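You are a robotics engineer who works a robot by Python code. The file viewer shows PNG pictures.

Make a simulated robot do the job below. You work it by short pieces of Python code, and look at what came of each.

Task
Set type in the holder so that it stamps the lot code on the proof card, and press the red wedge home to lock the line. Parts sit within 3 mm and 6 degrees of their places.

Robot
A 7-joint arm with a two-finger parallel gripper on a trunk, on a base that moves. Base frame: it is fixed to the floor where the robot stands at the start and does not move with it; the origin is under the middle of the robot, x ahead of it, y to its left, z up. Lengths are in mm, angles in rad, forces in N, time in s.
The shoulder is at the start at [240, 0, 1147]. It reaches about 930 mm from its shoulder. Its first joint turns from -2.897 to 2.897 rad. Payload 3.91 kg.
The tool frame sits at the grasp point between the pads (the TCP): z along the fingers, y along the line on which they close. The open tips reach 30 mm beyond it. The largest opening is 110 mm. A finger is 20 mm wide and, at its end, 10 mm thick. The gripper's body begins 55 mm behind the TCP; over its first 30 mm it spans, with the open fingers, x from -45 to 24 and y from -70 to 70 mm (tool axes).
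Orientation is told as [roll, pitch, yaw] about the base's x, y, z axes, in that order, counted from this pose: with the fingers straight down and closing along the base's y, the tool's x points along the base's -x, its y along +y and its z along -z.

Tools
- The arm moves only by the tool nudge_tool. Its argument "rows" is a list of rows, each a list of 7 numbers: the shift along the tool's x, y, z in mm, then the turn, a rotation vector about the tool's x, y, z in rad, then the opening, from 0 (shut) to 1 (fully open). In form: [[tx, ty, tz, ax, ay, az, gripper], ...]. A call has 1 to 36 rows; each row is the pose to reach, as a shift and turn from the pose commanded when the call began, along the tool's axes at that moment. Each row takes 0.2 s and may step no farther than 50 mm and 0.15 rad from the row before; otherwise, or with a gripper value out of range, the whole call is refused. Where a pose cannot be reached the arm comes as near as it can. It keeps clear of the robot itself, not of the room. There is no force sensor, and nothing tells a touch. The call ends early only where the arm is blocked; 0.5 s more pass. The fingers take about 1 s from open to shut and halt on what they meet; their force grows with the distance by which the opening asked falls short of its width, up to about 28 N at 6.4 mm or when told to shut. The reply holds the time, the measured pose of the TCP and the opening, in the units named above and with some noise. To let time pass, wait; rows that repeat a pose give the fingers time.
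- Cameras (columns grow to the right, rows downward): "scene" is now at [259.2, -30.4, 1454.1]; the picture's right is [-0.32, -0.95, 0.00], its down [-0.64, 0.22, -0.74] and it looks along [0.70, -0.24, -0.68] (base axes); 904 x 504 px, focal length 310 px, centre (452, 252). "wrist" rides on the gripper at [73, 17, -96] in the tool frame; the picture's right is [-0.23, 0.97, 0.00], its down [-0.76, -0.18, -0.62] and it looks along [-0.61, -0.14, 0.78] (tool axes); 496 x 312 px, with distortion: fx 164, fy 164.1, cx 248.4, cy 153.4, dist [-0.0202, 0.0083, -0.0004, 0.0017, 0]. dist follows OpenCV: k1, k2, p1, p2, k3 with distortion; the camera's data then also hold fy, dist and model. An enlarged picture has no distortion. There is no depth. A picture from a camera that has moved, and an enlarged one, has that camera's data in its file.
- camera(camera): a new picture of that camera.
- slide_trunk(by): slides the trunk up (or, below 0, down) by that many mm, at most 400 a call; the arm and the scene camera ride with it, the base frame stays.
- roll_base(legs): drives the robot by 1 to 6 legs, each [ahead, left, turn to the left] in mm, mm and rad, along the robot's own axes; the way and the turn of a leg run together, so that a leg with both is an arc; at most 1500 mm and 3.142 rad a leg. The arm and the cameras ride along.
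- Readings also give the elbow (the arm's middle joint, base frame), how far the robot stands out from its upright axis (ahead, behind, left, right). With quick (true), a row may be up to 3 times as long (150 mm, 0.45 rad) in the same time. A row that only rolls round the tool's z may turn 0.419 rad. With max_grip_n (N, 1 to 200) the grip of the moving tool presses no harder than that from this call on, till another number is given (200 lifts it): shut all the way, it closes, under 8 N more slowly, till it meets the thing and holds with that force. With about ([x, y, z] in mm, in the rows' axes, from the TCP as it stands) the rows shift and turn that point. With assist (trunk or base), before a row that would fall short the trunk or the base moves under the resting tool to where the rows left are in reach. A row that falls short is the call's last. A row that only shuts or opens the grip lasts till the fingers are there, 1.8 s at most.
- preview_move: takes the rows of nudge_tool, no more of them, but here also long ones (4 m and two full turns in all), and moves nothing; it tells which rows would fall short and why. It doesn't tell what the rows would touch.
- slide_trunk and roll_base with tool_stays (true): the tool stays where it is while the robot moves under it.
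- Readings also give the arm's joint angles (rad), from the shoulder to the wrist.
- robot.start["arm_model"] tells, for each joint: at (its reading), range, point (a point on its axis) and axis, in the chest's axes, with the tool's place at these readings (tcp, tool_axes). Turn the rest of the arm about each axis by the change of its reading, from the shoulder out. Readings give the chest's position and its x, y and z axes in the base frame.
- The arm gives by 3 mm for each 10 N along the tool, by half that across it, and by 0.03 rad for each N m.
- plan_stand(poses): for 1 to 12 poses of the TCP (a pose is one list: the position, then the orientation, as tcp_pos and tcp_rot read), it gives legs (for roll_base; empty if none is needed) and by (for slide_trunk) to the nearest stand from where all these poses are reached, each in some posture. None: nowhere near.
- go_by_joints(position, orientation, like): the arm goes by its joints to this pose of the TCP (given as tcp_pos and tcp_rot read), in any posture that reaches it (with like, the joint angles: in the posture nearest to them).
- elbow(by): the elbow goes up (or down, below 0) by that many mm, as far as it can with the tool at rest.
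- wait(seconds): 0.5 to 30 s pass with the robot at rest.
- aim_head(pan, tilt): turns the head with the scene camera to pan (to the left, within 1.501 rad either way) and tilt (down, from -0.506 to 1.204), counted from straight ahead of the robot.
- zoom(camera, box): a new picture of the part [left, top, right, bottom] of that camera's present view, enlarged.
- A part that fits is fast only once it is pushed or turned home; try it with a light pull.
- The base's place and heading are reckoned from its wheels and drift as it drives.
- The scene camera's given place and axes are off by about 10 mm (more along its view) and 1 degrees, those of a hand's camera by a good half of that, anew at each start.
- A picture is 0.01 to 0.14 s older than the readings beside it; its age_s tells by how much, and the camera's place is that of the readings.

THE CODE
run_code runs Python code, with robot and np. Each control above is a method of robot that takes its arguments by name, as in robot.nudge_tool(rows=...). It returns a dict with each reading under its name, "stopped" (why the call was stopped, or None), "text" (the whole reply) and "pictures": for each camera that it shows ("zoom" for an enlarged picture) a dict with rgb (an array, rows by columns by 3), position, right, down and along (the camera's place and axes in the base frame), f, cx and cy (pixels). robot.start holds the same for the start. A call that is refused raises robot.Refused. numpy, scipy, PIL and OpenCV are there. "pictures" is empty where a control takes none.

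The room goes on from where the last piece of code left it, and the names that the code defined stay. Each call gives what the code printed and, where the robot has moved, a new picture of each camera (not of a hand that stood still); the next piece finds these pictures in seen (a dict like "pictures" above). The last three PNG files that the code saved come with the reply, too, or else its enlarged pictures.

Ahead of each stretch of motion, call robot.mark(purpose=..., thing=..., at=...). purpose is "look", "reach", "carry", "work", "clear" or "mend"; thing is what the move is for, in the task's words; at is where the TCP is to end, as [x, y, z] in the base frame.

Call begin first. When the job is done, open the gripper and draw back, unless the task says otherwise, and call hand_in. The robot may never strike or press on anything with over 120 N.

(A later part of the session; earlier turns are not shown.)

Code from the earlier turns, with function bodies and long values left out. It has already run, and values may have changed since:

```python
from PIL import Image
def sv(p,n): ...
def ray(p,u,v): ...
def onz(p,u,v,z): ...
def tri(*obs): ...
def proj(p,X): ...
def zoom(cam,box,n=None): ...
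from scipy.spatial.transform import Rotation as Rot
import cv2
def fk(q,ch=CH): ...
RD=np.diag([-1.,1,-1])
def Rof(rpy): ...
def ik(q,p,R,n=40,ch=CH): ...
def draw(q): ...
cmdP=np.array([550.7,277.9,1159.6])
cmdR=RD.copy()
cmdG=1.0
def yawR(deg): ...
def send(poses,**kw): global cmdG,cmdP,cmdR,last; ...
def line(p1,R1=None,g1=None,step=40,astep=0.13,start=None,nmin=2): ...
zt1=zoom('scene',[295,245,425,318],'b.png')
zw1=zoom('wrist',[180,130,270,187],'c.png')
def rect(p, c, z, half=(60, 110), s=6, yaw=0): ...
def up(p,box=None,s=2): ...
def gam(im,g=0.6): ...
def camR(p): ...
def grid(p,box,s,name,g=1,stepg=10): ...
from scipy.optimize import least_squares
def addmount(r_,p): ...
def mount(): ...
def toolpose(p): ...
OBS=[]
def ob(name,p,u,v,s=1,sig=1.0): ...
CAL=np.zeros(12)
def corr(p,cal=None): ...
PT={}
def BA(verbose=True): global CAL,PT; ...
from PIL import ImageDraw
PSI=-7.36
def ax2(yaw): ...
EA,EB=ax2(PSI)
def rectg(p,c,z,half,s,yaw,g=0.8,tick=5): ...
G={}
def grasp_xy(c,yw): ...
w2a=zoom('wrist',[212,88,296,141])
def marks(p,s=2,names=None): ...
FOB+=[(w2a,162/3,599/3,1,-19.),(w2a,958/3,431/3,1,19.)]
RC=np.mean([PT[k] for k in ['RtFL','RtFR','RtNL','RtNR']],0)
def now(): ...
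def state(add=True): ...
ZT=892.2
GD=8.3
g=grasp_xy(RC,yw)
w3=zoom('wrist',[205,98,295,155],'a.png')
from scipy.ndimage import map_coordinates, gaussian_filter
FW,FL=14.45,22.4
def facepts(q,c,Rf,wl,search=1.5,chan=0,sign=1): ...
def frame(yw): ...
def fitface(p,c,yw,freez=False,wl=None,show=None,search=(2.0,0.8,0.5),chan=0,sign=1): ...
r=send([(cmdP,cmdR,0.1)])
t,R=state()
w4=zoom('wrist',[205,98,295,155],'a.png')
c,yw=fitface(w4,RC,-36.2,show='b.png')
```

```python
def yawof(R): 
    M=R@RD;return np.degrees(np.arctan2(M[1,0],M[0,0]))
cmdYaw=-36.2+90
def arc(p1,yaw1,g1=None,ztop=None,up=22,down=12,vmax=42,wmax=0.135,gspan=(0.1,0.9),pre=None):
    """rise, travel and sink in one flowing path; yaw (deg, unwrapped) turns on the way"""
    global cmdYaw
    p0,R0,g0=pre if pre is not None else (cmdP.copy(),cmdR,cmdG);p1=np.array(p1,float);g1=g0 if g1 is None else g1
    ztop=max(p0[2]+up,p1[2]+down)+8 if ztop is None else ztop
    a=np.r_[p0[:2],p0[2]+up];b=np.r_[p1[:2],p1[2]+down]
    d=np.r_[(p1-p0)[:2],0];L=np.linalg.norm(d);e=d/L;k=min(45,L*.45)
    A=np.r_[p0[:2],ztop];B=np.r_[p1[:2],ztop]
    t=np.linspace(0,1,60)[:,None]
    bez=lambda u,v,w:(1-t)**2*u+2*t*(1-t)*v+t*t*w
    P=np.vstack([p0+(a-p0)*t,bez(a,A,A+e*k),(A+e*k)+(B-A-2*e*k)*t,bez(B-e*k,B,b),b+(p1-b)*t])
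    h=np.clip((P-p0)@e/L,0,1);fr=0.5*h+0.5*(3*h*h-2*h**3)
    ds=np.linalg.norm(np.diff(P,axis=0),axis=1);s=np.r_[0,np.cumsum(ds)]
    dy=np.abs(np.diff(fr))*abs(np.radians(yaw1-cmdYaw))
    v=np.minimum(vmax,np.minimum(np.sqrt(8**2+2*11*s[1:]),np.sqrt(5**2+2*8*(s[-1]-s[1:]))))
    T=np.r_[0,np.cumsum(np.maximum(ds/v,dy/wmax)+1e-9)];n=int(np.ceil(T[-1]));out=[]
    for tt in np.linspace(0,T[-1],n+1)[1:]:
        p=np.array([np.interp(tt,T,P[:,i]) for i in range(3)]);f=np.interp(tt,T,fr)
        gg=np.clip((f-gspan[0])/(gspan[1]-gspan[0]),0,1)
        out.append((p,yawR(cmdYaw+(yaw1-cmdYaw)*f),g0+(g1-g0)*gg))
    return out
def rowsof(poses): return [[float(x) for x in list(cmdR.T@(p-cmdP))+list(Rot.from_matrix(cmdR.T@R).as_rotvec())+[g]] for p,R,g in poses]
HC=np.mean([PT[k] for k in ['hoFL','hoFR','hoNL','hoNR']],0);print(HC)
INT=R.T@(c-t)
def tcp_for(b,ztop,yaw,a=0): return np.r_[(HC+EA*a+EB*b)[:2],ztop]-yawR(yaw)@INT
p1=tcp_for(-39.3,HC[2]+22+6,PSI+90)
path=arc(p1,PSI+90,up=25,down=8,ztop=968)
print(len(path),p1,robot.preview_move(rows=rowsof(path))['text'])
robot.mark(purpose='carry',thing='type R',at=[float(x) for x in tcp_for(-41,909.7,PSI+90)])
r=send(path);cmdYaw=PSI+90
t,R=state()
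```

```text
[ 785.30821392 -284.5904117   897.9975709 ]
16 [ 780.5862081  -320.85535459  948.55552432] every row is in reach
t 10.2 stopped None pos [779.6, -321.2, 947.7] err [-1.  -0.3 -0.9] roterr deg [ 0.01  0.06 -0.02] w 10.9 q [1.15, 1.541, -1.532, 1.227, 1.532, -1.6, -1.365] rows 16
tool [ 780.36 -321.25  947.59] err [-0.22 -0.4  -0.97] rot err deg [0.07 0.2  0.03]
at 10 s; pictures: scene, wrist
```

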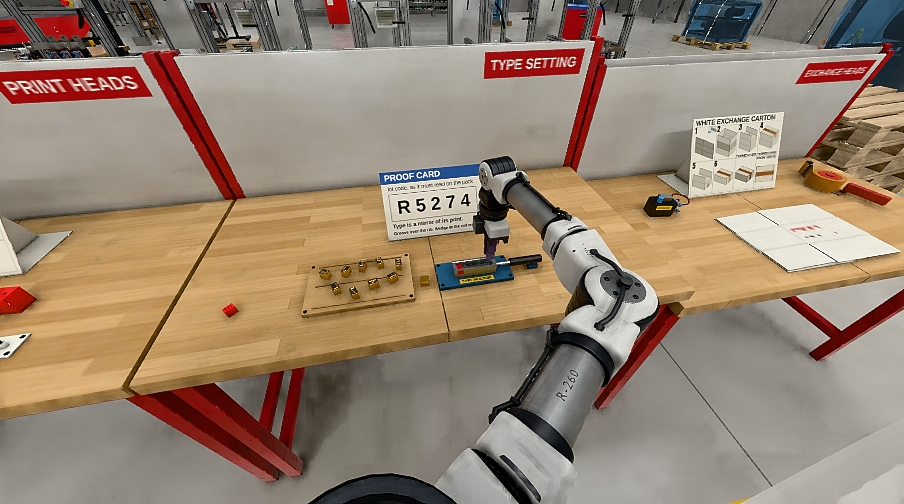

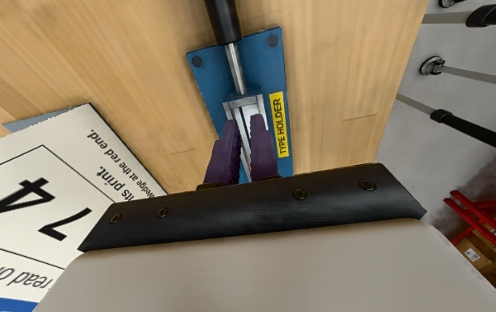

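```python
zd=zoom('scene',[395,262,455,296],'a.png')
zt3=zoom('scene',[295,245,445,329],'b.png')
zc3=zoom('scene',[370,160,500,245],'c.png')
w5=zoom('wrist',[205,85,295,142]);w5b=zoom('wrist',[180,20,290,89]);w5c=zoom('wrist',[225,85,335,160])
print(last['text'])
```

```text
t: 10.2
tcp_pos: [779.6, -321.2, 947.7]
tcp_rot: [0.001, 0.0, 1.442]
gripper_width: 10.9
joint angles: [1.15, 1.541, -1.532, 1.227, 1.532, -1.6, -1.365]
elbow: [418.7, -312.3, 1144.6]
joints allow a turn about the tool's z of: [4.363, -1.571]
trunk travel left (down, up): [-662.0, 20.0]
robot x, y, heading: [-0.4, 0.1, 0.0]
stands out: [839.0, 340.0, 340.0, 419.0]
chest position: [140.3, -0.3, 1153.5]
chest axes: [[1.0, 0.0, 0.0], [0.0, 1.0, -0.0001], [0.0, 0.0001, 1.0]]
head pan, tilt: [-0.328, 0.744]
at 10 s; pictures: a.png, b.png, c.png
```

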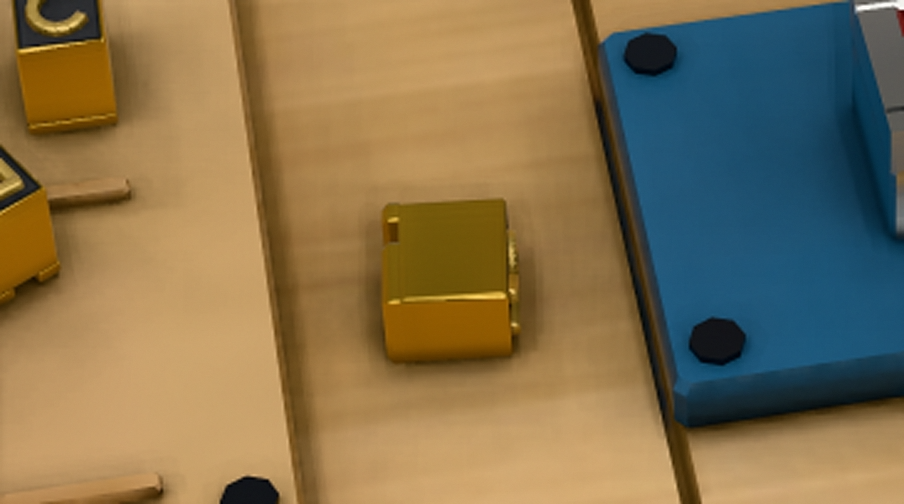

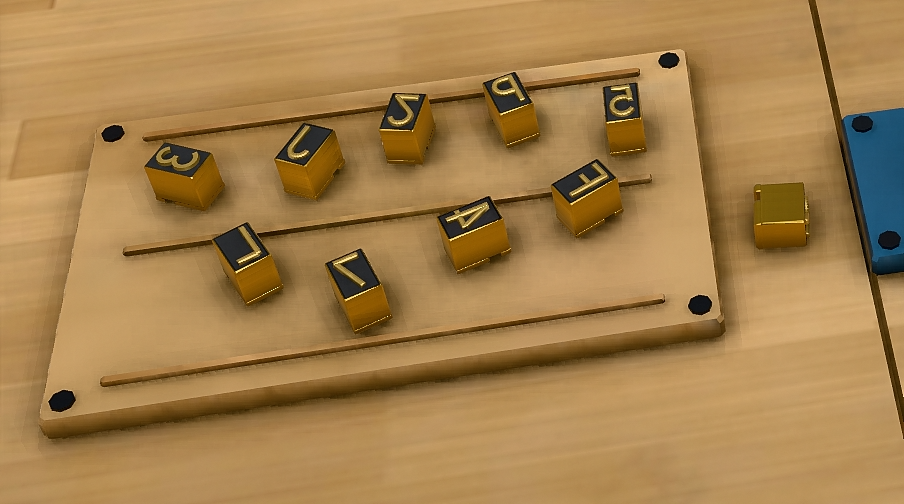

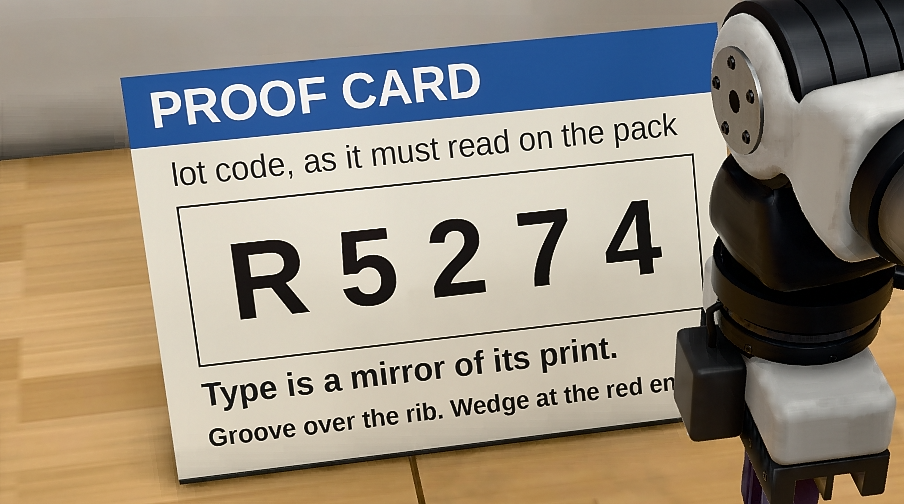

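```python
for n,(u,v),yw in [('L',(271,266),19),('5',(714,99),-7.5),('2',(461,109),158),('7',(400,297),13.5),('4',(536,233),-77),('F',(670,190),-68)]:
    c0=onz(corr(zt1),u,v,ZT);print(n);a=fitface(zt1,c0,yw);b=fitface(zt3,c0,yw)
    if n in G: G[n]=b
t,R=toolpose(w4);q=corr(w4)
for u,v in [(131,122),(290,88)]:
    o,d=ray(q,u,v);o=R.T@(o-t);d=R.T@d;print((o+d*(29.9-o[2])/d[2]).round(2))
zg=zoom('scene',[440,150,560,275],'b.png')
marks(w5,3).save('a.png')
for u,v in [(384,205),(504,199),(511,295),(385,302)]: print(onz(corr(zd),u,v,876.2).round(1))
for u,v in [(389,361),(513,355)]: print(onz(corr(zd),u,v,860.4).round(1))
gam(up(w4,None,3),.6).save('c.png')
```

```text
L
face [824.19  70.91 892.2 ] yaw 19.76 size [14.7 22.5] inl [20, 23, 24, 23]
face [824.09  70.75 892.2 ] yaw 19.77 size [14.73 22.54] inl [21, 24, 24, 21]
5
face [859.11 -94.81 892.2 ] yaw -7.34 size [14.82 22.6 ] inl [8, 22, 22, 17]
face [858.99 -95.07 892.2 ] yaw -7.78 size [14.99 22.85] inl [14, 19, 20, 22]
2
face [884.07  -1.71 892.2 ] yaw 158.44 size [14.72 22.96] inl [22, 18, 24, 24]
face [883.92  -1.89 892.2 ] yaw 158.20 size [14.79 22.86] inl [21, 18, 24, 21]
7
face [794.76  28.78 892.2 ] yaw 13.97 size [14.76 22.72] inl [19, 24, 24, 24]
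face [794.64  28.56 892.2 ] yaw 13.78 size [14.83 22.74] inl [20, 22, 24, 14]
4
face [810.61 -20.5  892.2 ] yaw -77.87 size [14.58 22.7 ] inl [24, 24, 19, 24]
face [810.51 -20.7  892.2 ] yaw -77.83 size [14.67 22.71] inl [24, 24, 17, 22]
F
face [816.25 -69.8  892.2 ] yaw -67.89 size [14.55 22.75] inl [24, 24, 22, 22]
face [816.15 -70.02 892.2 ] yaw -67.91 size [14.62 22.79] inl [24, 24, 23, 23]
[ 10.16 -12.59  29.9 ]
[10.22 12.48 29.9 ]
[ 805.7 -141.4  876.2]
[ 800.4 -162.   876.2]
[ 777.8 -157.   876.2]
[ 783.2 -135.8  876.2]
[ 783.7 -135.6  860.4]
[ 778.1 -156.7  860.4]
at 10 s; pictures: b.png, a.png, c.png
```

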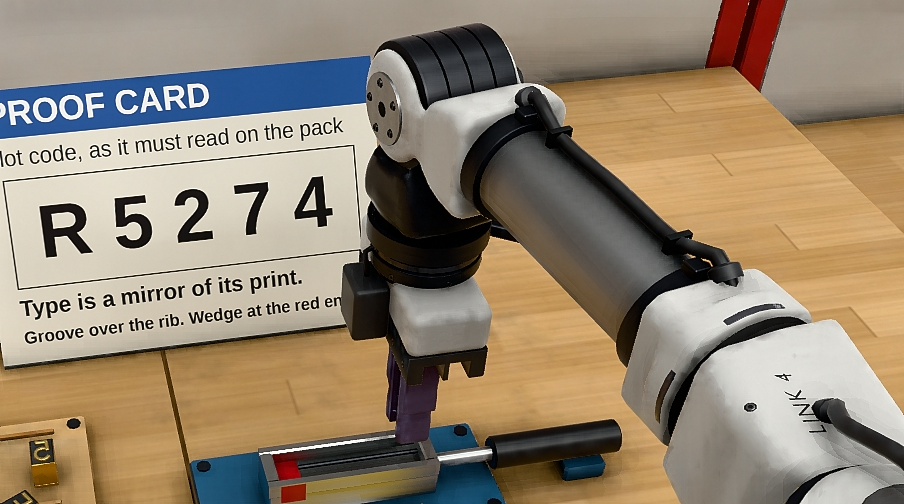

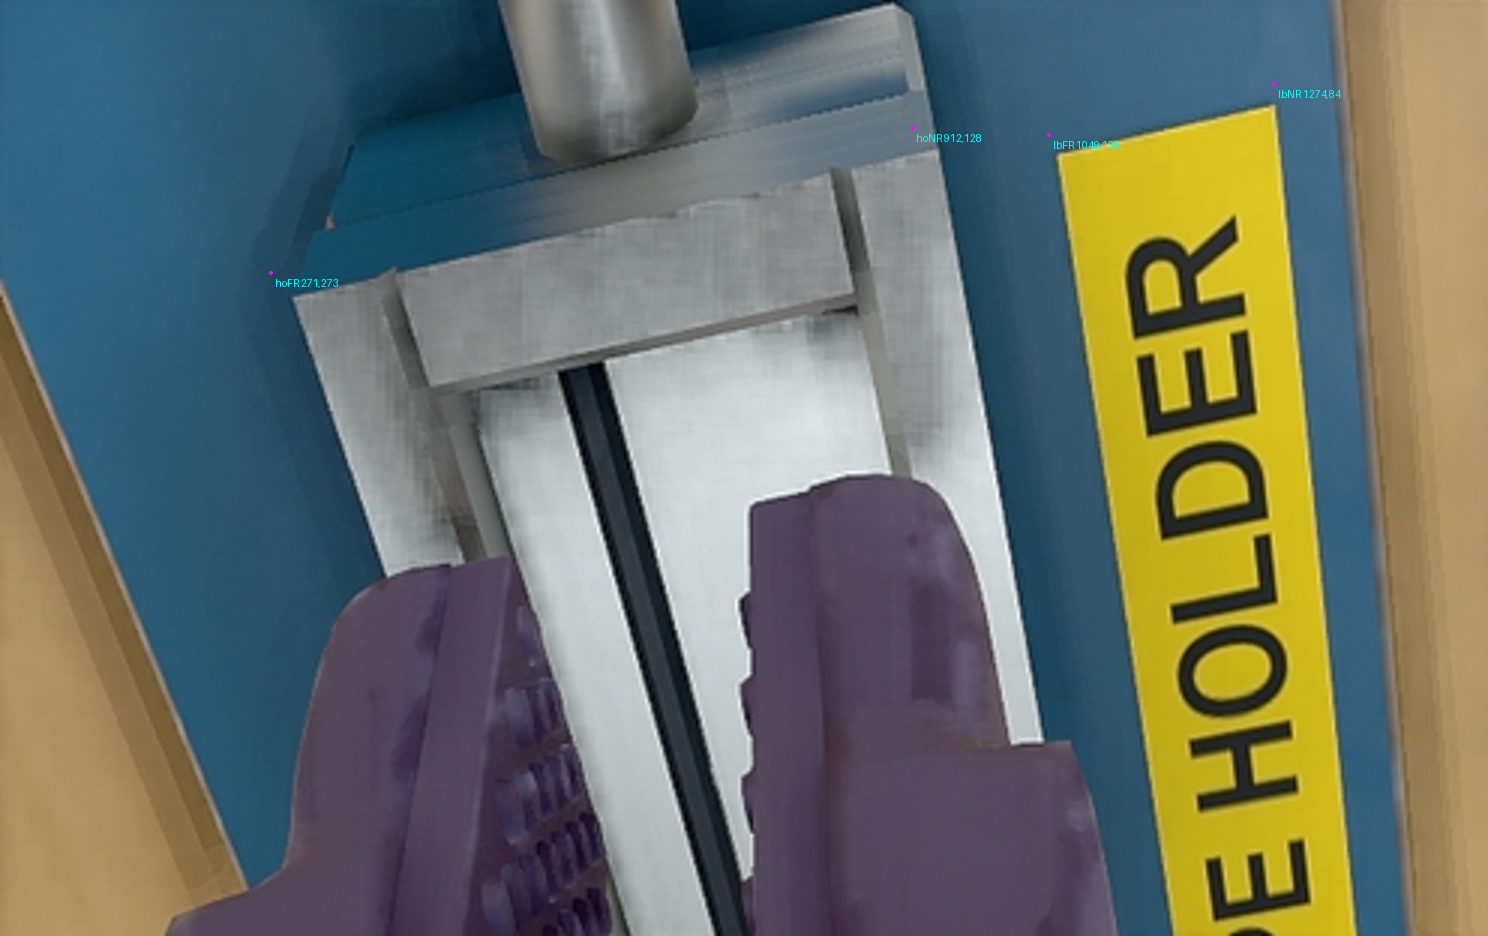

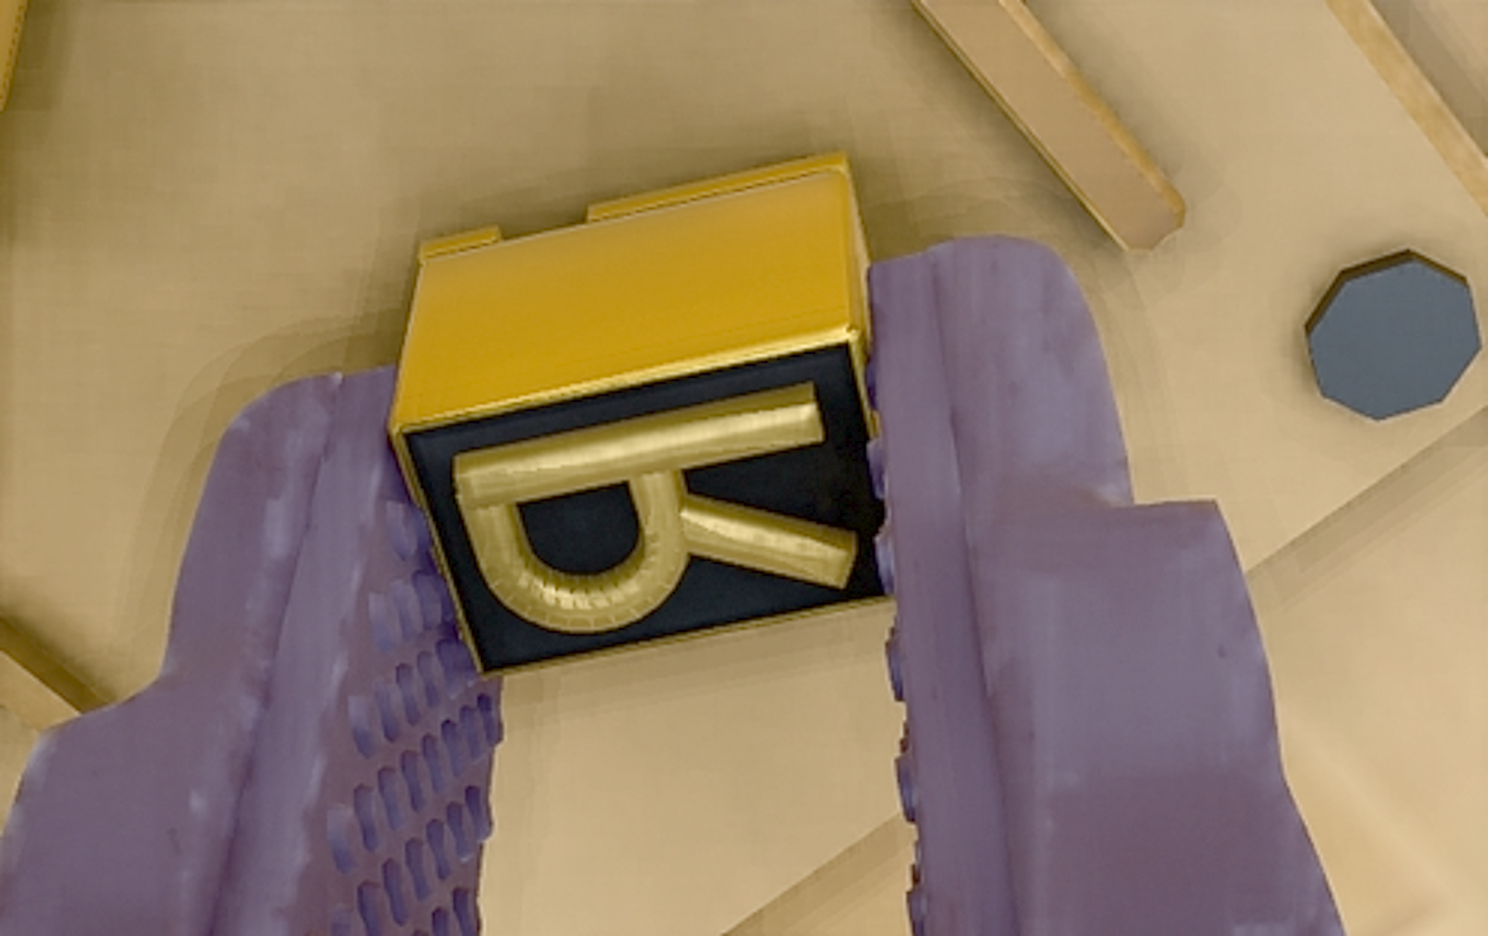

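```python
def blob(p,X,rad=25,thr=None):
    q=corr(p);u=proj(q,X);I=np.asarray(p['rgb']).astype(float)
    x0,y0=int(max(0,u[0]-rad)),int(max(0,u[1]-rad));J=I[y0:int(u[1]+rad),x0:int(u[0]+rad)]
    F=gaussian_filter(J[...,2]-J[...,0],1);m=(F<(np.percentile(F,5)+np.percentile(F,95))/2).astype(np.uint8)
    n,l,st,ce=cv2.connectedComponentsWithStats(m);i=1+np.argmax(st[1:,4]);print(u.round(1),ce[i]+[x0+.5,y0+.5],st[i])
    return ce[i]+[x0+.5,y0+.5]
for n in ('hsFR','hsNR'): ob(n,w5b,*blob(w5b,PT[n],30),1,1.5)
for n,u,v in [('hoFR',294,297),('hoNR',937,150),('lbFR',1058,155),('lbNR',1275,105)]: ob(n,w5,u,v,3,1.0)
FOB+=[(w5,513/3,557/3,1,-5.45),(w5,751/3,505/3,1,5.45)]
VIEWD={}
def vkey(p): return tuple(np.round(p['position'],1))
def BA(verbose=False):
    global CAL,PT,VIEWD,FING
    names=sorted({o[0] for o in OBS});groups=sorted({n[:2] for n in names})
    views=sorted({vkey(o[2]) for o in OBS if o[1]=='w'})
    x0=[]
    for n in names:
        if n in PT: x0+=list(PT[n][:2]);continue
        o=[o for o in OBS if o[0]==n][0];zs=[v[2] for k,v in PT.items() if k[:2]==n[:2]]
        x0+=list(onz(corr(o[2]),o[3],o[4],zs[0] if zs else 885)[:2])
    z0=[([v[2] for k,v in PT.items() if k[:2]==g]+[885])[0] for g in groups]
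    N=len(names);iv=12+2*N+len(groups)
    x0=np.r_[CAL,x0,z0,np.zeros(6*len(views)),0.5,9.8,29.8]
    pics={id(o[2]):o[2] for o in OBS}
    tp={id(f[0]):toolpose(f[0]) for f in FOB}
    def pts(x): return {n:np.r_[x[12+2*i:14+2*i],x[12+2*N+groups.index(n[:2])]] for i,n in enumerate(names)}
    def f(x):
        P=pts(x);cp={};r=[]
        for k,p in pics.items():
            c=x[:12].copy()
            if p['rgb'].shape[1]<600: j=iv+6*views.index(vkey(p));c[:6]+=x[j:j+6]
            cp[k]=corr(p,c)
        for n,c,p,u,v,s in OBS: r+=list((proj(cp[id(p)],P[n])-[u,v])/s)
        for p,u,v,sx,y in FOB:
            t,R=tp[id(p)];r+=list((proj(corr(p,x[:12]),t+R@[sx*x[-2],y+np.sign(y)*x[-3],x[-1]])-[u,v])/1.2)
        r+=list(x[:3]/4)+list(x[3:6]/0.008)+list(x[6:9]/8)+list(x[9:12]/0.014)+[(x[-2]-9.8)/.5,(x[-1]-29.8)/1.0,(x[-3]-.5)/1]
        r+=list((x[iv:-3].reshape(-1,6)/[.4,.4,.4,.001,.001,.001]).ravel())
        return np.array(r)
    s=least_squares(f,x0,x_scale='jac',loss='soft_l1',f_scale=2)
    CAL=s.x[:12];PT=pts(s.x);cov=np.linalg.inv(s.jac.T@s.jac);sd=np.sqrt(np.diag(cov));FING=s.x[-3:]
    print('cal',CAL.round(4),'\nsd',sd[:12].round(4),'finger',s.x[-3:].round(2),sd[-3:].round(2),'rms',np.sqrt(np.mean(s.fun**2)).round(2))
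    print({g:(float(round(s.x[12+2*N+i],1)),float(round(sd[12+2*N+i],1))) for i,g in enumerate(groups)})
    print(s.x[iv:-3].reshape(-1,6).round(4))
    for i,o in enumerate(OBS):
        if np.abs(s.fun[2*i:2*i+2]).max()>2.2: print(' big',o[0],o[1],i,s.fun[2*i:2*i+2].round(1))
    print('finger res',s.fun[2*len(OBS):2*len(OBS)+2*len(FOB)].round(1))
BA()
HC=np.mean([PT[k] for k in ['hoFL','hoFR','hoNL','hoNR']],0);print(HC,mount()[0])
for k in ['hoFL','hoFR','hoNL','hoNR']: print(k,frame(PSI).T@(PT[k]-HC))
Image.fromarray(np.vstack([rectg(w5,HC-35*EB,z,(20,30),16,PSI) for z in (HC[2],HC[2]-10.3)])).save('a.png')
```

```text
[ 70.2 178.7] [ 77.3065592 186.4516398] [  14   14   46   46 1799]
[415.7  83.6] [417.60526316  91.78748759] [   6   13   53   47 2014]
cal [  2.7198   1.878    0.4745  -0.0044   0.001   -0.0029  11.2475  -1.4536 -13.6967   0.0076  -0.0002  -0.0034] 
sd [0.2442 0.679  0.8599 0.0021 0.0014 0.0012 3.6231 3.9906 1.3309 0.0049 0.0043 0.0015] finger [ 0.84  9.9  29.97] [0.12 0.1  0.97] rms 0.44
{'Rt': (893.1, 1.2), 'ho': (899.3, 1.2), 'hs': (872.2, 1.2), 'lb': (871.6, 1.2), 'rb': (883.4, 1.2), 'rt': (898.3, 1.2), 'ts': (872.3, 1.2), 'wg': (878.9, 2.0)}
[[-0.261   0.0063  0.0907 -0.0001 -0.0002  0.0005]
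 [ 0.2355 -0.1006  0.0867  0.0001 -0.     -0.0001]
 [-0.0184 -0.0815 -0.0229  0.0001  0.      0.    ]
 [ 0.0948  0.2006 -0.1133 -0.0002  0.0002 -0.    ]]
finger res [ 0.1  0.   0.2  1.2 -0.   0.6 -0.1 -1.1 -0.5  0.1  0.4 -0.1  0.3 -0.6 -0.4  0. ]
[ 784.57727721 -283.81307571  899.27274385] [ 72.73732332  16.54327484 -96.61040829]
hoFL [18.28503429 56.85145571  0.        ]
hoFR [ 18.03290442 -57.00293233   0.        ]
hoNL [-17.93858228  57.09176955   0.        ]
hoNR [-18.37935643 -56.94029293   0.        ]
at 10 s; pictures: a.png
```

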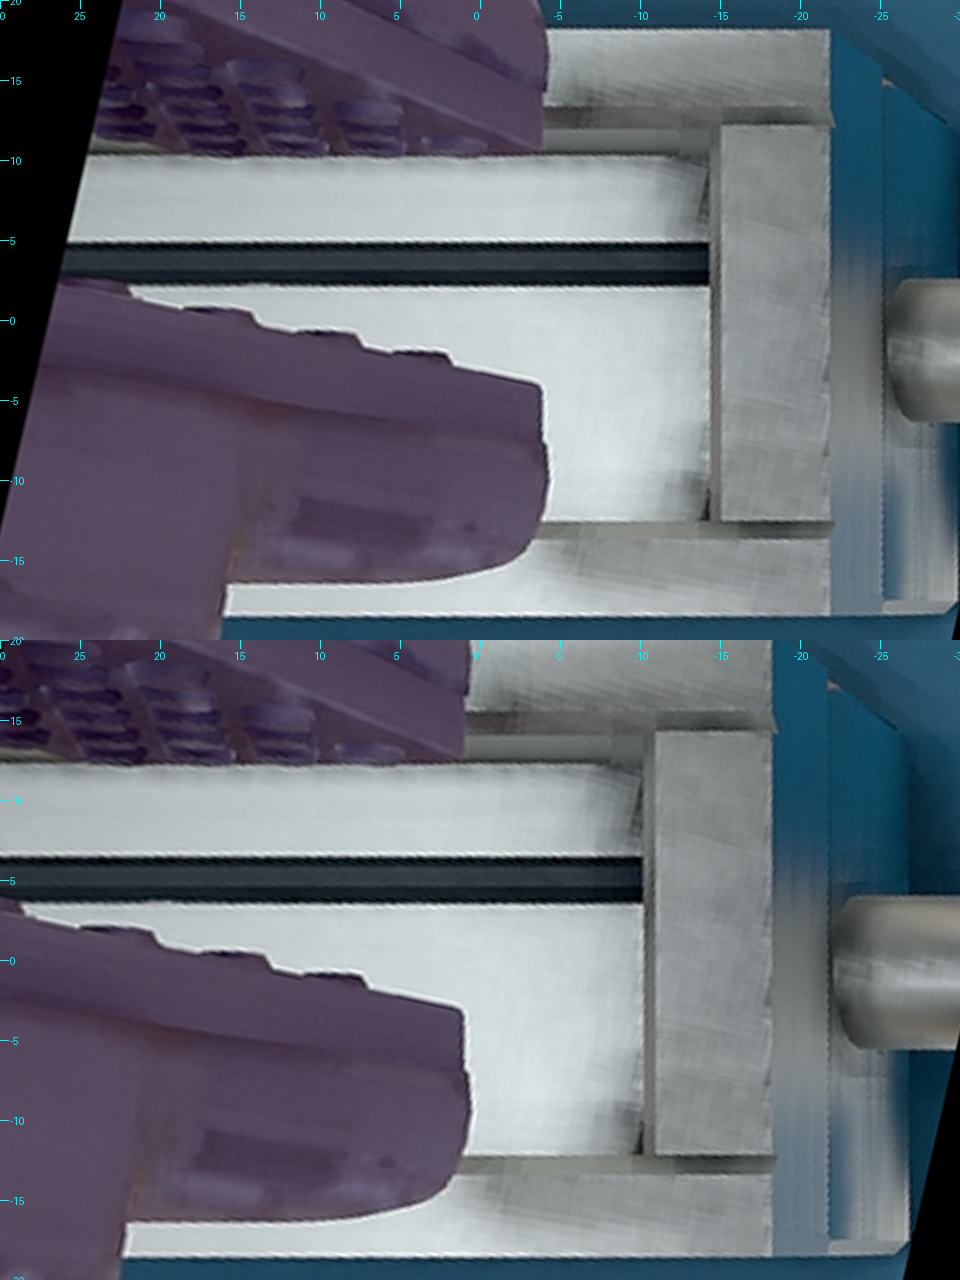

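```python
ZT=PT['RtFL'][2];ZB=PT['lbFL'][2]-10;print(ZT,ZB)
C4=np.array([onz(corr(zd),u,v,ZB+15.8) for u,v in [(384,205),(504,199),(511,295),(385,302)]]);print(C4.round(1),C4.mean(0))
for u,v in [(389,361),(513,355)]: print(onz(corr(zd),u,v,ZB).round(1))
for n in '5274': G[n]=fitface(zt3,np.r_[G[n][0][:2],ZT],G[n][1])
def Ry(deg): return Rot.from_rotvec([0,np.radians(deg),0]).as_matrix()
def boxpts(lo,hi,n=5): return np.array(np.meshgrid(*[np.linspace(l,h,n) for l,h in zip(lo,hi)])).reshape(3,-1).T
def handpts(w):
    return dict(fing=np.vstack([boxpts([-10,s*w/2,-40],[10,s*(w/2+11),30]) for s in (1,-1)]),body=boxpts([-45,-75,-125],[24,75,-55],9),cam=boxpts([55,-5,-120],[95,39,-85]))
def obst(): return dict(holder=(np.r_[HC[:2],885],[18.5,57,14.3]),handle=(np.r_[(HC-EB*130)[:2],880],[13,75,14]),plate=(np.r_[HC[:2],866],[45,100,6]),tray=(np.array([843,11,866]),[86,136,8]),types=(np.array([843,11,880]),[60,125,15]),table=(np.array([900,0,ZB-50]),[400,900,50]))
def clear(poses,skip=()):
    best={}
    for p,R,g in poses:
        for hn,H in handpts(g*110).items():
            X=p+H@R.T
            for on,(c,h) in obst().items():
                if on in skip: continue
                d=np.abs((X-c)@frame(PSI))-h;dd=(np.linalg.norm(np.maximum(d,0),axis=1)+np.minimum(d.max(1),0)).min()
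                best[hn+'-'+on]=min(best.get(hn+'-'+on,1e9),dd)
    return {k:round(float(v),1) for k,v in best.items() if v<25}
def curve(ctrl,R1,g1=None,vmax=40,wmax=0.135,rspan=(0,1),start=None,acc=10,dec=8):
    """Bezier path through control points, turning on the way"""
    from math import comb
    p0,R0,g0=start if start is not None else (cmdP,cmdR,cmdG);g1=g0 if g1 is None else g1
    C=np.array([p0]+list(ctrl),float);n=len(C)-1;t=np.linspace(0,1,300)
    P=sum(comb(n,i)*((t**i*(1-t)**(n-i))[:,None])*C[i] for i in range(n+1))
    h=np.clip((t-rspan[0])/(rspan[1]-rspan[0]),0,1);fr=.5*h+.5*(3*h*h-2*h**3)
    rv=Rot.from_matrix(R1@R0.T).as_rotvec()
    ds=np.linalg.norm(np.diff(P,axis=0),axis=1);s=np.r_[0,np.cumsum(ds)];dy=np.diff(fr)*np.linalg.norm(rv)
    v=np.minimum(vmax,np.minimum(np.sqrt(8**2+2*acc*s[1:]),np.sqrt(5**2+2*dec*np.abs(s[-1]-s[1:]))))
    T=np.r_[0,np.cumsum(np.maximum(ds/v,dy/wmax)+1e-9)];N=int(np.ceil(T[-1]));out=[]
    for tt in np.linspace(0,T[-1],N+1)[1:]:
        f=np.interp(tt,T,fr)
        out.append((np.array([np.interp(tt,T,P[:,i]) for i in range(3)]),Rot.from_rotvec(rv*f).as_matrix()@R0,g0+(g1-g0)*f))
    return out
FC=np.r_[C4.mean(0)[:2],ZB+7.9];FY=-13.8;AL=35
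Rp=yawR(FY+90)@Ry(-AL);print('tool z',Rp[:,2])
tipc=FC+ax2(FY)[1]*0.3+[0,0,-0.1]
Pg=tipc-30*Rp[:,2];Ppre=Pg-27*Rp[:,2]
path=curve([cmdP+[0,60,8],Ppre-45*Rp[:,2],Ppre],Rp,38/110,rspan=(0,.85))
print(len(path),Ppre,Pg,clear(path));print(clear([(Pg,Rp,38/110)]))
TH=140;Rq=yawR(TH)@Ry(90-AL);Pq=np.array([705,-160,ZB+10.7])-30*Rq[:,2]
print(Rq[:,2],clear([(Pq,Rq,38/110)]))
seq=[(Ppre,Rp,.35),(Pg,Rp,.35),(Pg+[0,0,40],Rp,.35),(Pq+[0,0,30],Rq,.35),(Pq,Rq,.35),(np.array([705,-160,ZB+43]),yawR(TH),.35)]
print(robot.preview_move(rows=rowsof(seq))['text'])
q=np.array(last['joint angles'])
for p,R,g in seq: q=ik(q,p,R);print(q.round(2),fk(q)[2][3].round())
```

```text
893.1438046682086 861.552594852353
[[ 805.3 -141.1  877.4]
 [ 800.  -161.6  877.4]
 [ 777.4 -156.6  877.4]
 [ 782.8 -135.5  877.4]] [ 791.40039614 -148.69015182  877.35259485]
[ 783.3 -135.2  861.6]
[ 777.7 -156.3  861.6]
face [858.88 -94.74 893.14] yaw -7.73 size [14.98 22.9 ] inl [15, 18, 20, 22]
face [883.96  -1.53 893.14] yaw 158.27 size [14.8  22.89] inl [20, 18, 24, 21]
face [794.54  28.77 893.14] yaw 13.87 size [14.82 22.77] inl [22, 21, 24, 14]
face [810.39 -20.47 893.14] yaw -77.84 size [14.7  22.69] inl [22, 24, 17, 21]
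tool z [ 0.13681717  0.55701974 -0.81915204]
8 [ 783.67337746 -180.14893668  916.04426138] [ 787.36744106 -165.10940372  893.92715618] {'fing-holder': 17.8, 'fing-plate': 16.0, 'fing-table': 24.2}
{'fing-plate': 14.9, 'fing-tray': 17.2, 'fing-table': 2.1, 'cam-holder': 10.3}
[ 0.62750687 -0.52654078 -0.57357644] {'fing-table': 2.5, 'body-table': 22.6}
every row is in reach
[ 1.21  1.27 -1.37  1.39  1.8  -1.47 -1.18] [ 396. -310. 1048.]
[ 1.19  1.24 -1.4   1.4   1.78 -1.43 -1.18] [ 399. -305. 1037.]
[ 1.19  1.29 -1.36  1.42  1.81 -1.47 -1.14] [ 402. -309. 1055.]
[ 1.22  1.7  -1.99  2.36  0.45 -1.57 -1.09] [ 394. -325. 1181.]
[ 1.2   1.66 -2.07  2.33  0.38 -1.56 -1.06] [ 400. -323. 1162.]
[ 1.24  1.65 -1.73  1.84  1.61 -1.4  -1.86] [ 390. -328. 1170.]
at 10 s; pictures: scene, wrist
```

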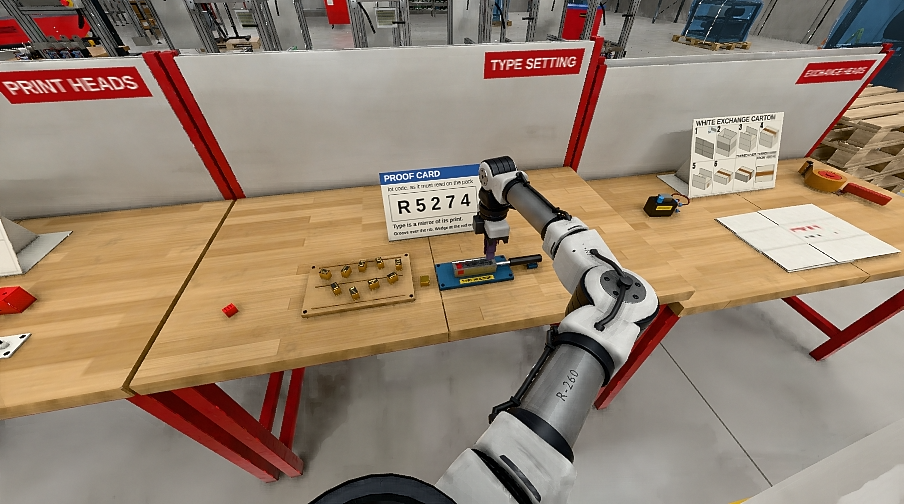

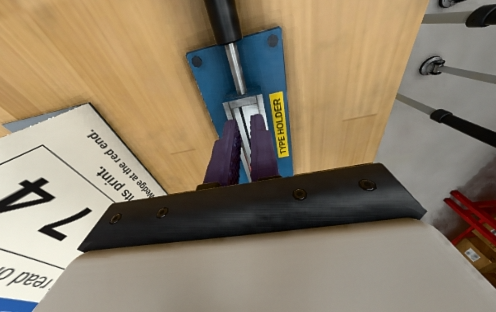

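```python
robot.mark(purpose='mend',thing='fallen type R',at=[float(x) for x in Pg])
r=send(path)
t,R=state()
w6=zoom('wrist',[205,85,295,142]);w6b=zoom('wrist',[150,20,330,133],'b.png')
def wire(p,boxes,s=3,g=.8):
    im=gam(up(p,None,s),g);d=ImageDraw.Draw(im);q=corr(p)
    for c,Rf,lo,hi in boxes:
        X=[c+Rf@np.array([x,y,z]) for x in (lo[0],hi[0]) for y in (lo[1],hi[1]) for z in (lo[2],hi[2])];U=[tuple(proj(q,x)*s) for x in X]
        for i in range(8):
            for j in range(i):
                if bin(i^j).count('1')==1:d.line([U[i],U[j]],fill=(255,0,255))
    return im
Rl=frame(FY)@Rot.from_rotvec([np.pi/2,0,0]).as_matrix();print(Rl)
cl=FC+Rl[:,2]*11
wire(w6,[(cl,Rl,[-11.9,-7.9,-22],[11.9,7.9,0])]).save('a.png')
zoom('scene',[400,220,520,300],'c.png');
```

```text
t 12.3 stopped None pos [783.5, -180.8, 918.4] err [-0.2 -0.7  2.4] roterr deg [0.19 0.   0.04] w 37.3 q [1.206, 1.253, -1.368, 1.395, 1.787, -1.473, -1.185] rows 8
tool [ 782.44 -178.94  917.6 ] err [-1.23  1.21  1.56] rot err deg [0.08 0.03 0.01]
[[ 0.97113428  0.         -0.23853346]
 [-0.23853346  0.         -0.97113428]
 [ 0.          1.          0.        ]]
at 12 s; pictures: scene, wrist, b.png, a.png, c.png
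```

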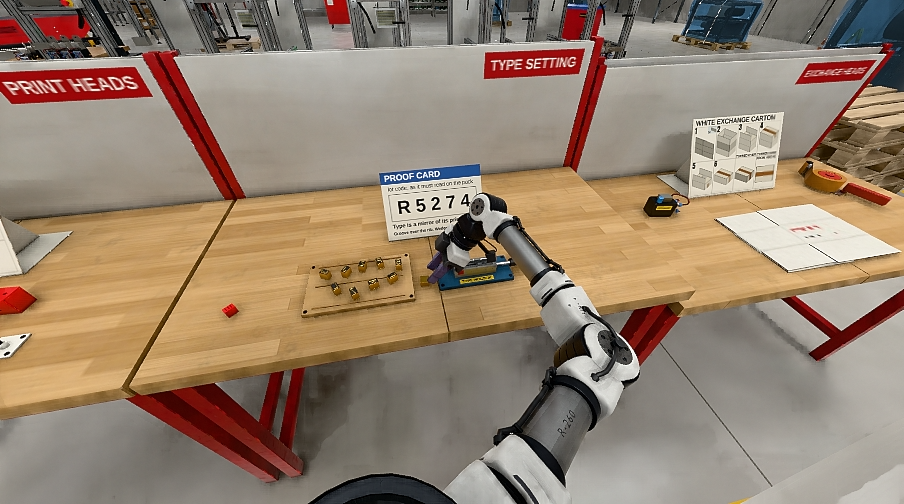

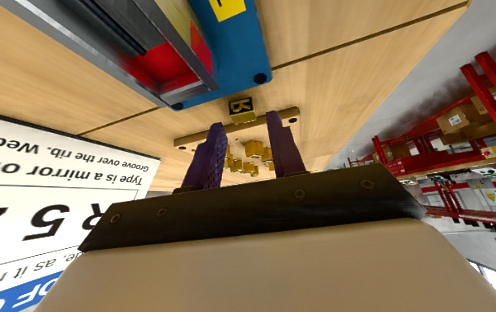

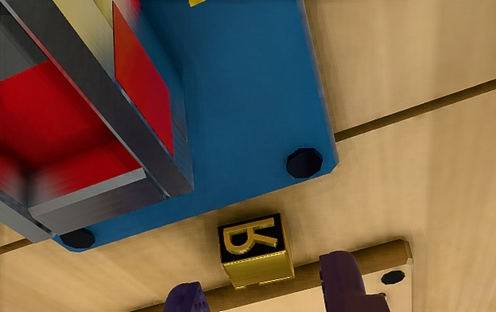

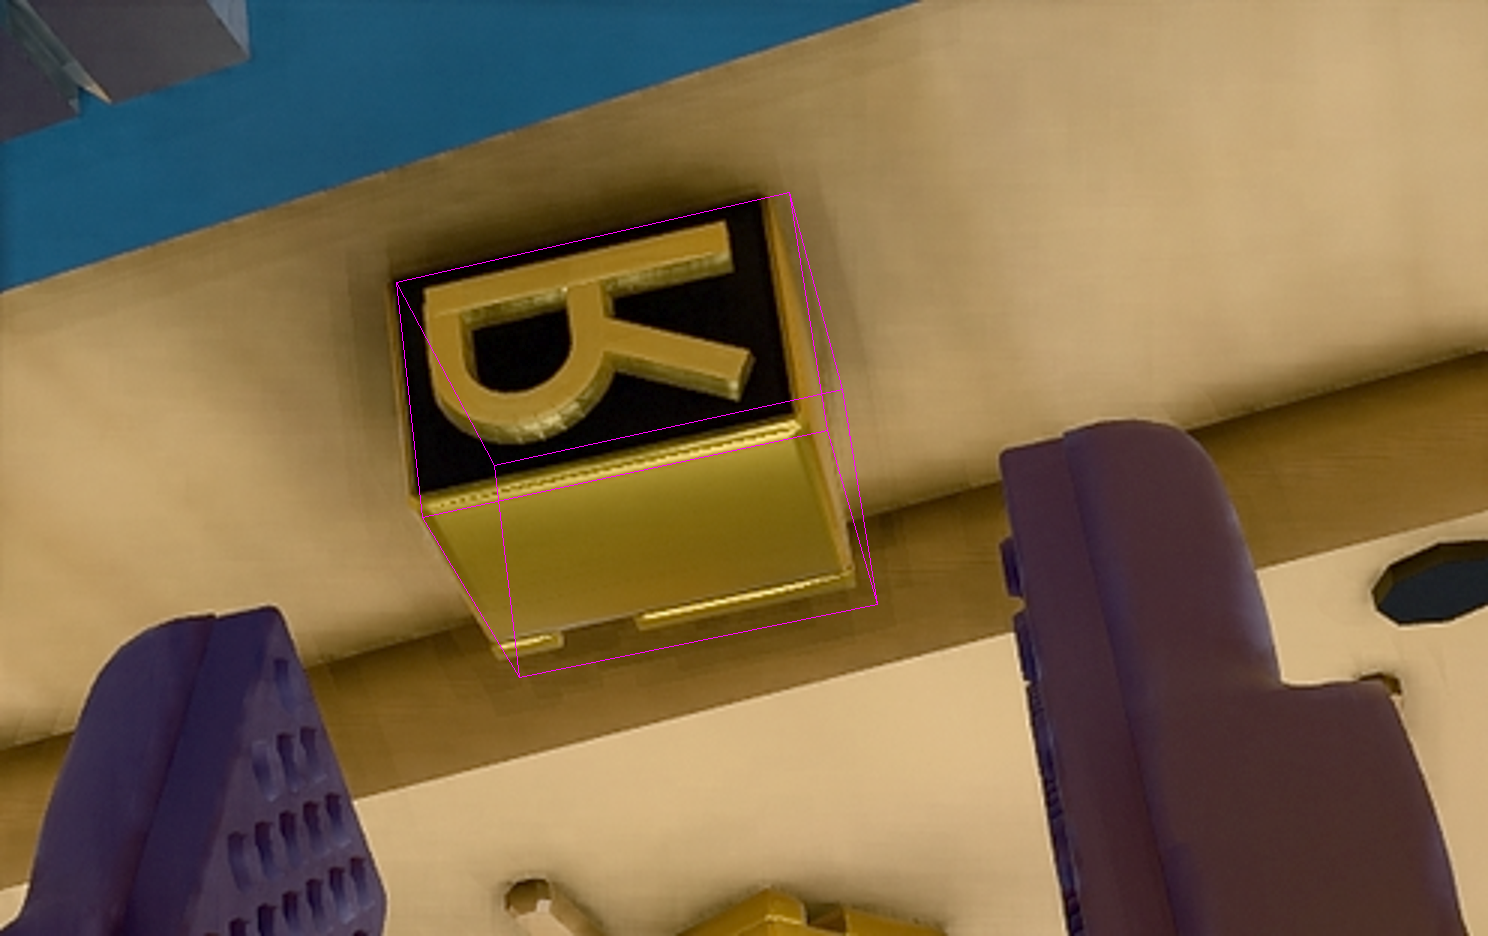

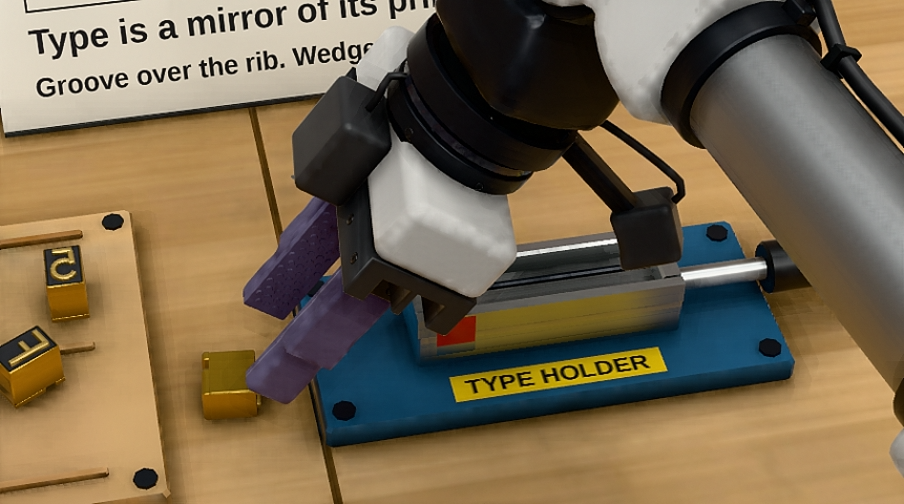

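```python
w6c=zoom('wrist',[160,40,280,116]);marks(w6c,3).save('a.png')
w6d=zoom('wrist',[240,65,324,130]);marks(w6d,2).save('b.png')
```

```text
at 12 s; pictures: a.png, b.png
```

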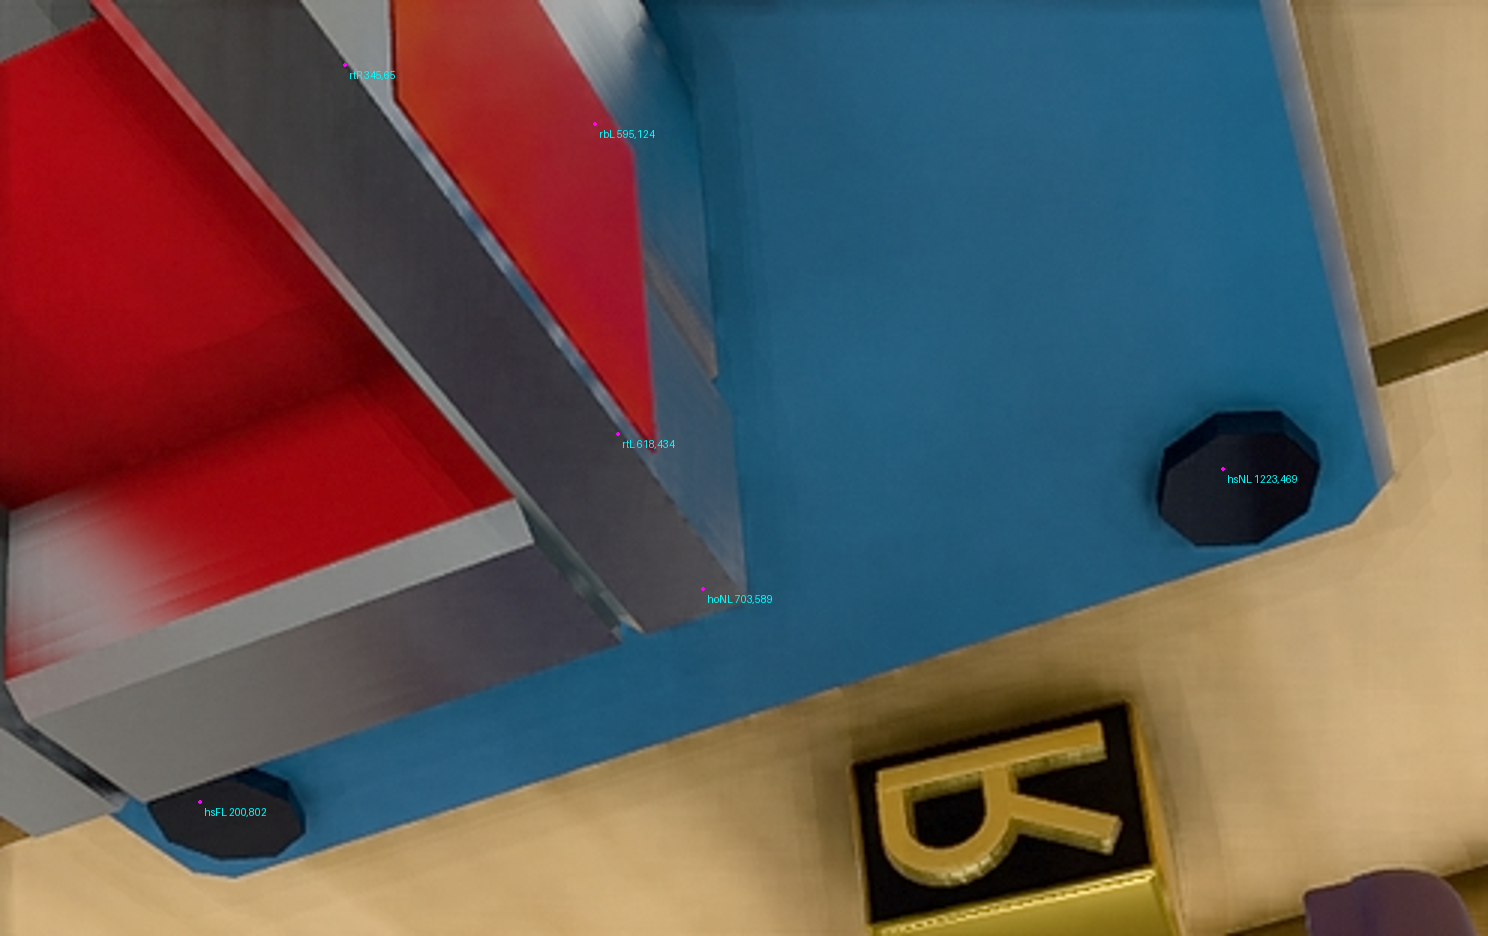

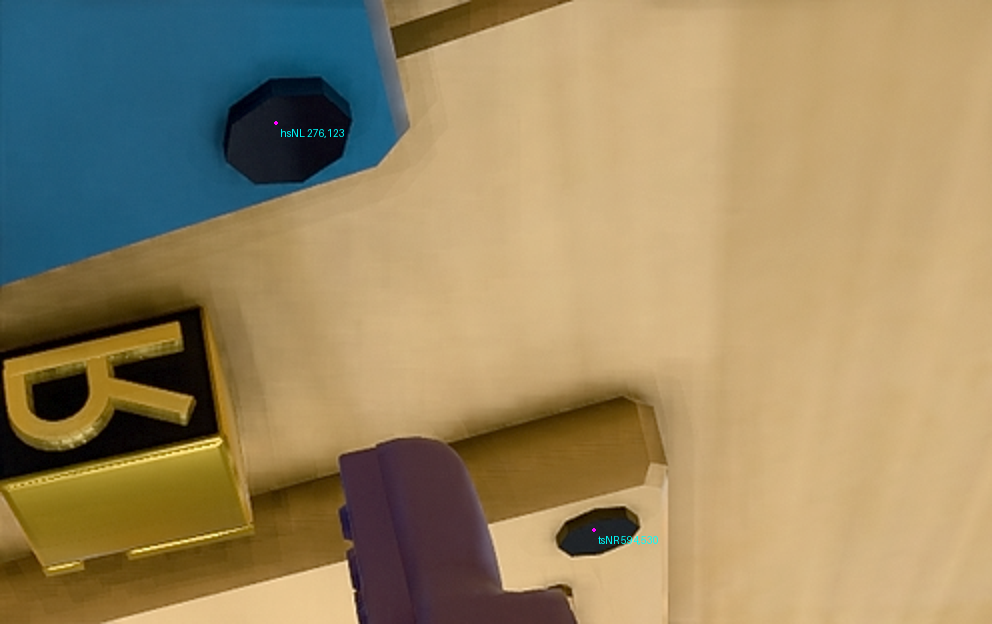

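```python
for n,u,v in [('hsNL',1239,479),('hsFL',227,813),('rtL',654,456),('rbL',634,150),('rtR',396,98),('hoNL',746,598)]: ob(n,w6c,u,v,3,1.5)
ob('tsNR',w6d,598,531,2,1.5)
BA()
HC=np.mean([PT[k] for k in ['hoFL','hoFR','hoNL','hoNR']],0);ZT=PT['RtFL'][2];ZB=PT['lbFL'][2]-10;print(HC,mount()[0])
def fit6(p,c,Rf,dof=(0,1,2,3,4,5),search=(2,0.8,0.5),wl=None,prior=None):
    """fit the face rectangle; dof: shifts along and turns about base x,y,z"""
    q=corr(p);wl=wl or (FW,FL);c=np.array(c,float);o=q['position']
    for se in search:
        E=facepts(q,c,Rf,wl,se);K=np.array([e[0] for e in E]);D=np.array([ray(q,e[1],e[2])[1] for e in E])
        def pose(x):
            y=np.zeros(6);y[list(dof)]=x;return c+y[:3],Rot.from_rotvec(y[3:]).as_matrix()@Rf
        def f(x):
            cc,RR=pose(x);n=RR[:,2];X=(o+D*(((cc-o)@n)/(D@n))[:,None]-cc)@RR
            return np.where(K==0,X[:,0]-wl[1]/2,np.where(K==1,-X[:,0]-wl[1]/2,np.where(K==2,X[:,1]-wl[0]/2,-X[:,1]-wl[0]/2)))
        s=least_squares(f,np.zeros(len(dof)),loss='cauchy',f_scale=0.08);c,Rf=pose(s.x)
    print('fit6',c.round(2),'inl',[int(np.sum((K==k)&(np.abs(s.fun)<.12))) for k in range(4)])
    return c,Rf
cl2,Rl2=fit6(w6,cl+[0.5,0,0],Rl,(0,1,2,5));print(cl,yawof(Rl2@RD))
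wire(w6,[(cl2,Rl2,[-11.9,-7.9,-22],[11.9,7.9,0])]).save('a.png')
print(toolpose(w6)[0],toolpose(now())[0],cmdP)
```

```text
cal [  2.3591   2.4769  -0.4598  -0.0043   0.0015  -0.0026  10.874   -1.751  -13.8119   0.0079   0.0002  -0.0033] 
sd [0.2213 0.5898 0.657  0.0018 0.0013 0.0011 3.4081 3.8067 1.15   0.0047 0.004  0.0014] finger [ 0.86  9.91 29.24] [0.12 0.1  0.79] rms 0.47
{'Rt': (893.9, 0.9), 'ho': (900.2, 0.7), 'hs': (873.2, 0.7), 'lb': (872.5, 0.8), 'rb': (884.5, 0.7), 'rt': (899.4, 0.7), 'ts': (873.2, 0.8), 'wg': (879.1, 1.9)}
[[-0.2707 -0.0047  0.0977 -0.     -0.0002  0.0003]
 [ 0.3204 -0.1328  0.0935  0.0001 -0.     -0.0001]
 [-0.4505  0.0697 -0.2047 -0.     -0.0002  0.0001]
 [ 0.2725  0.0343  0.0694 -0.0001  0.0003  0.0002]
 [ 0.1661  0.1349 -0.115  -0.0001  0.0002 -0.    ]]
finger res [ 0.1  0.   0.3  1.2 -0.1  0.5 -0.2 -1.2 -0.5  0.1  0.5 -0.2  0.3 -0.6 -0.3 -0. ]
[ 784.3819639  -283.64671923  900.17175174] [ 72.56959388  16.79741136 -96.37464335]
fit6 [ 790.25 -159.18  868.51] inl [24, 24, 20, 24]
[ 788.77652811 -159.3726289   869.45259485] -13.621434686714473
[ 782.44114303 -178.93733224  917.60058414] [ 782.44114303 -178.93733224  917.60058414] [ 783.67337746 -180.14893668  916.04426138]
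at 12 s; pictures: a.png
```

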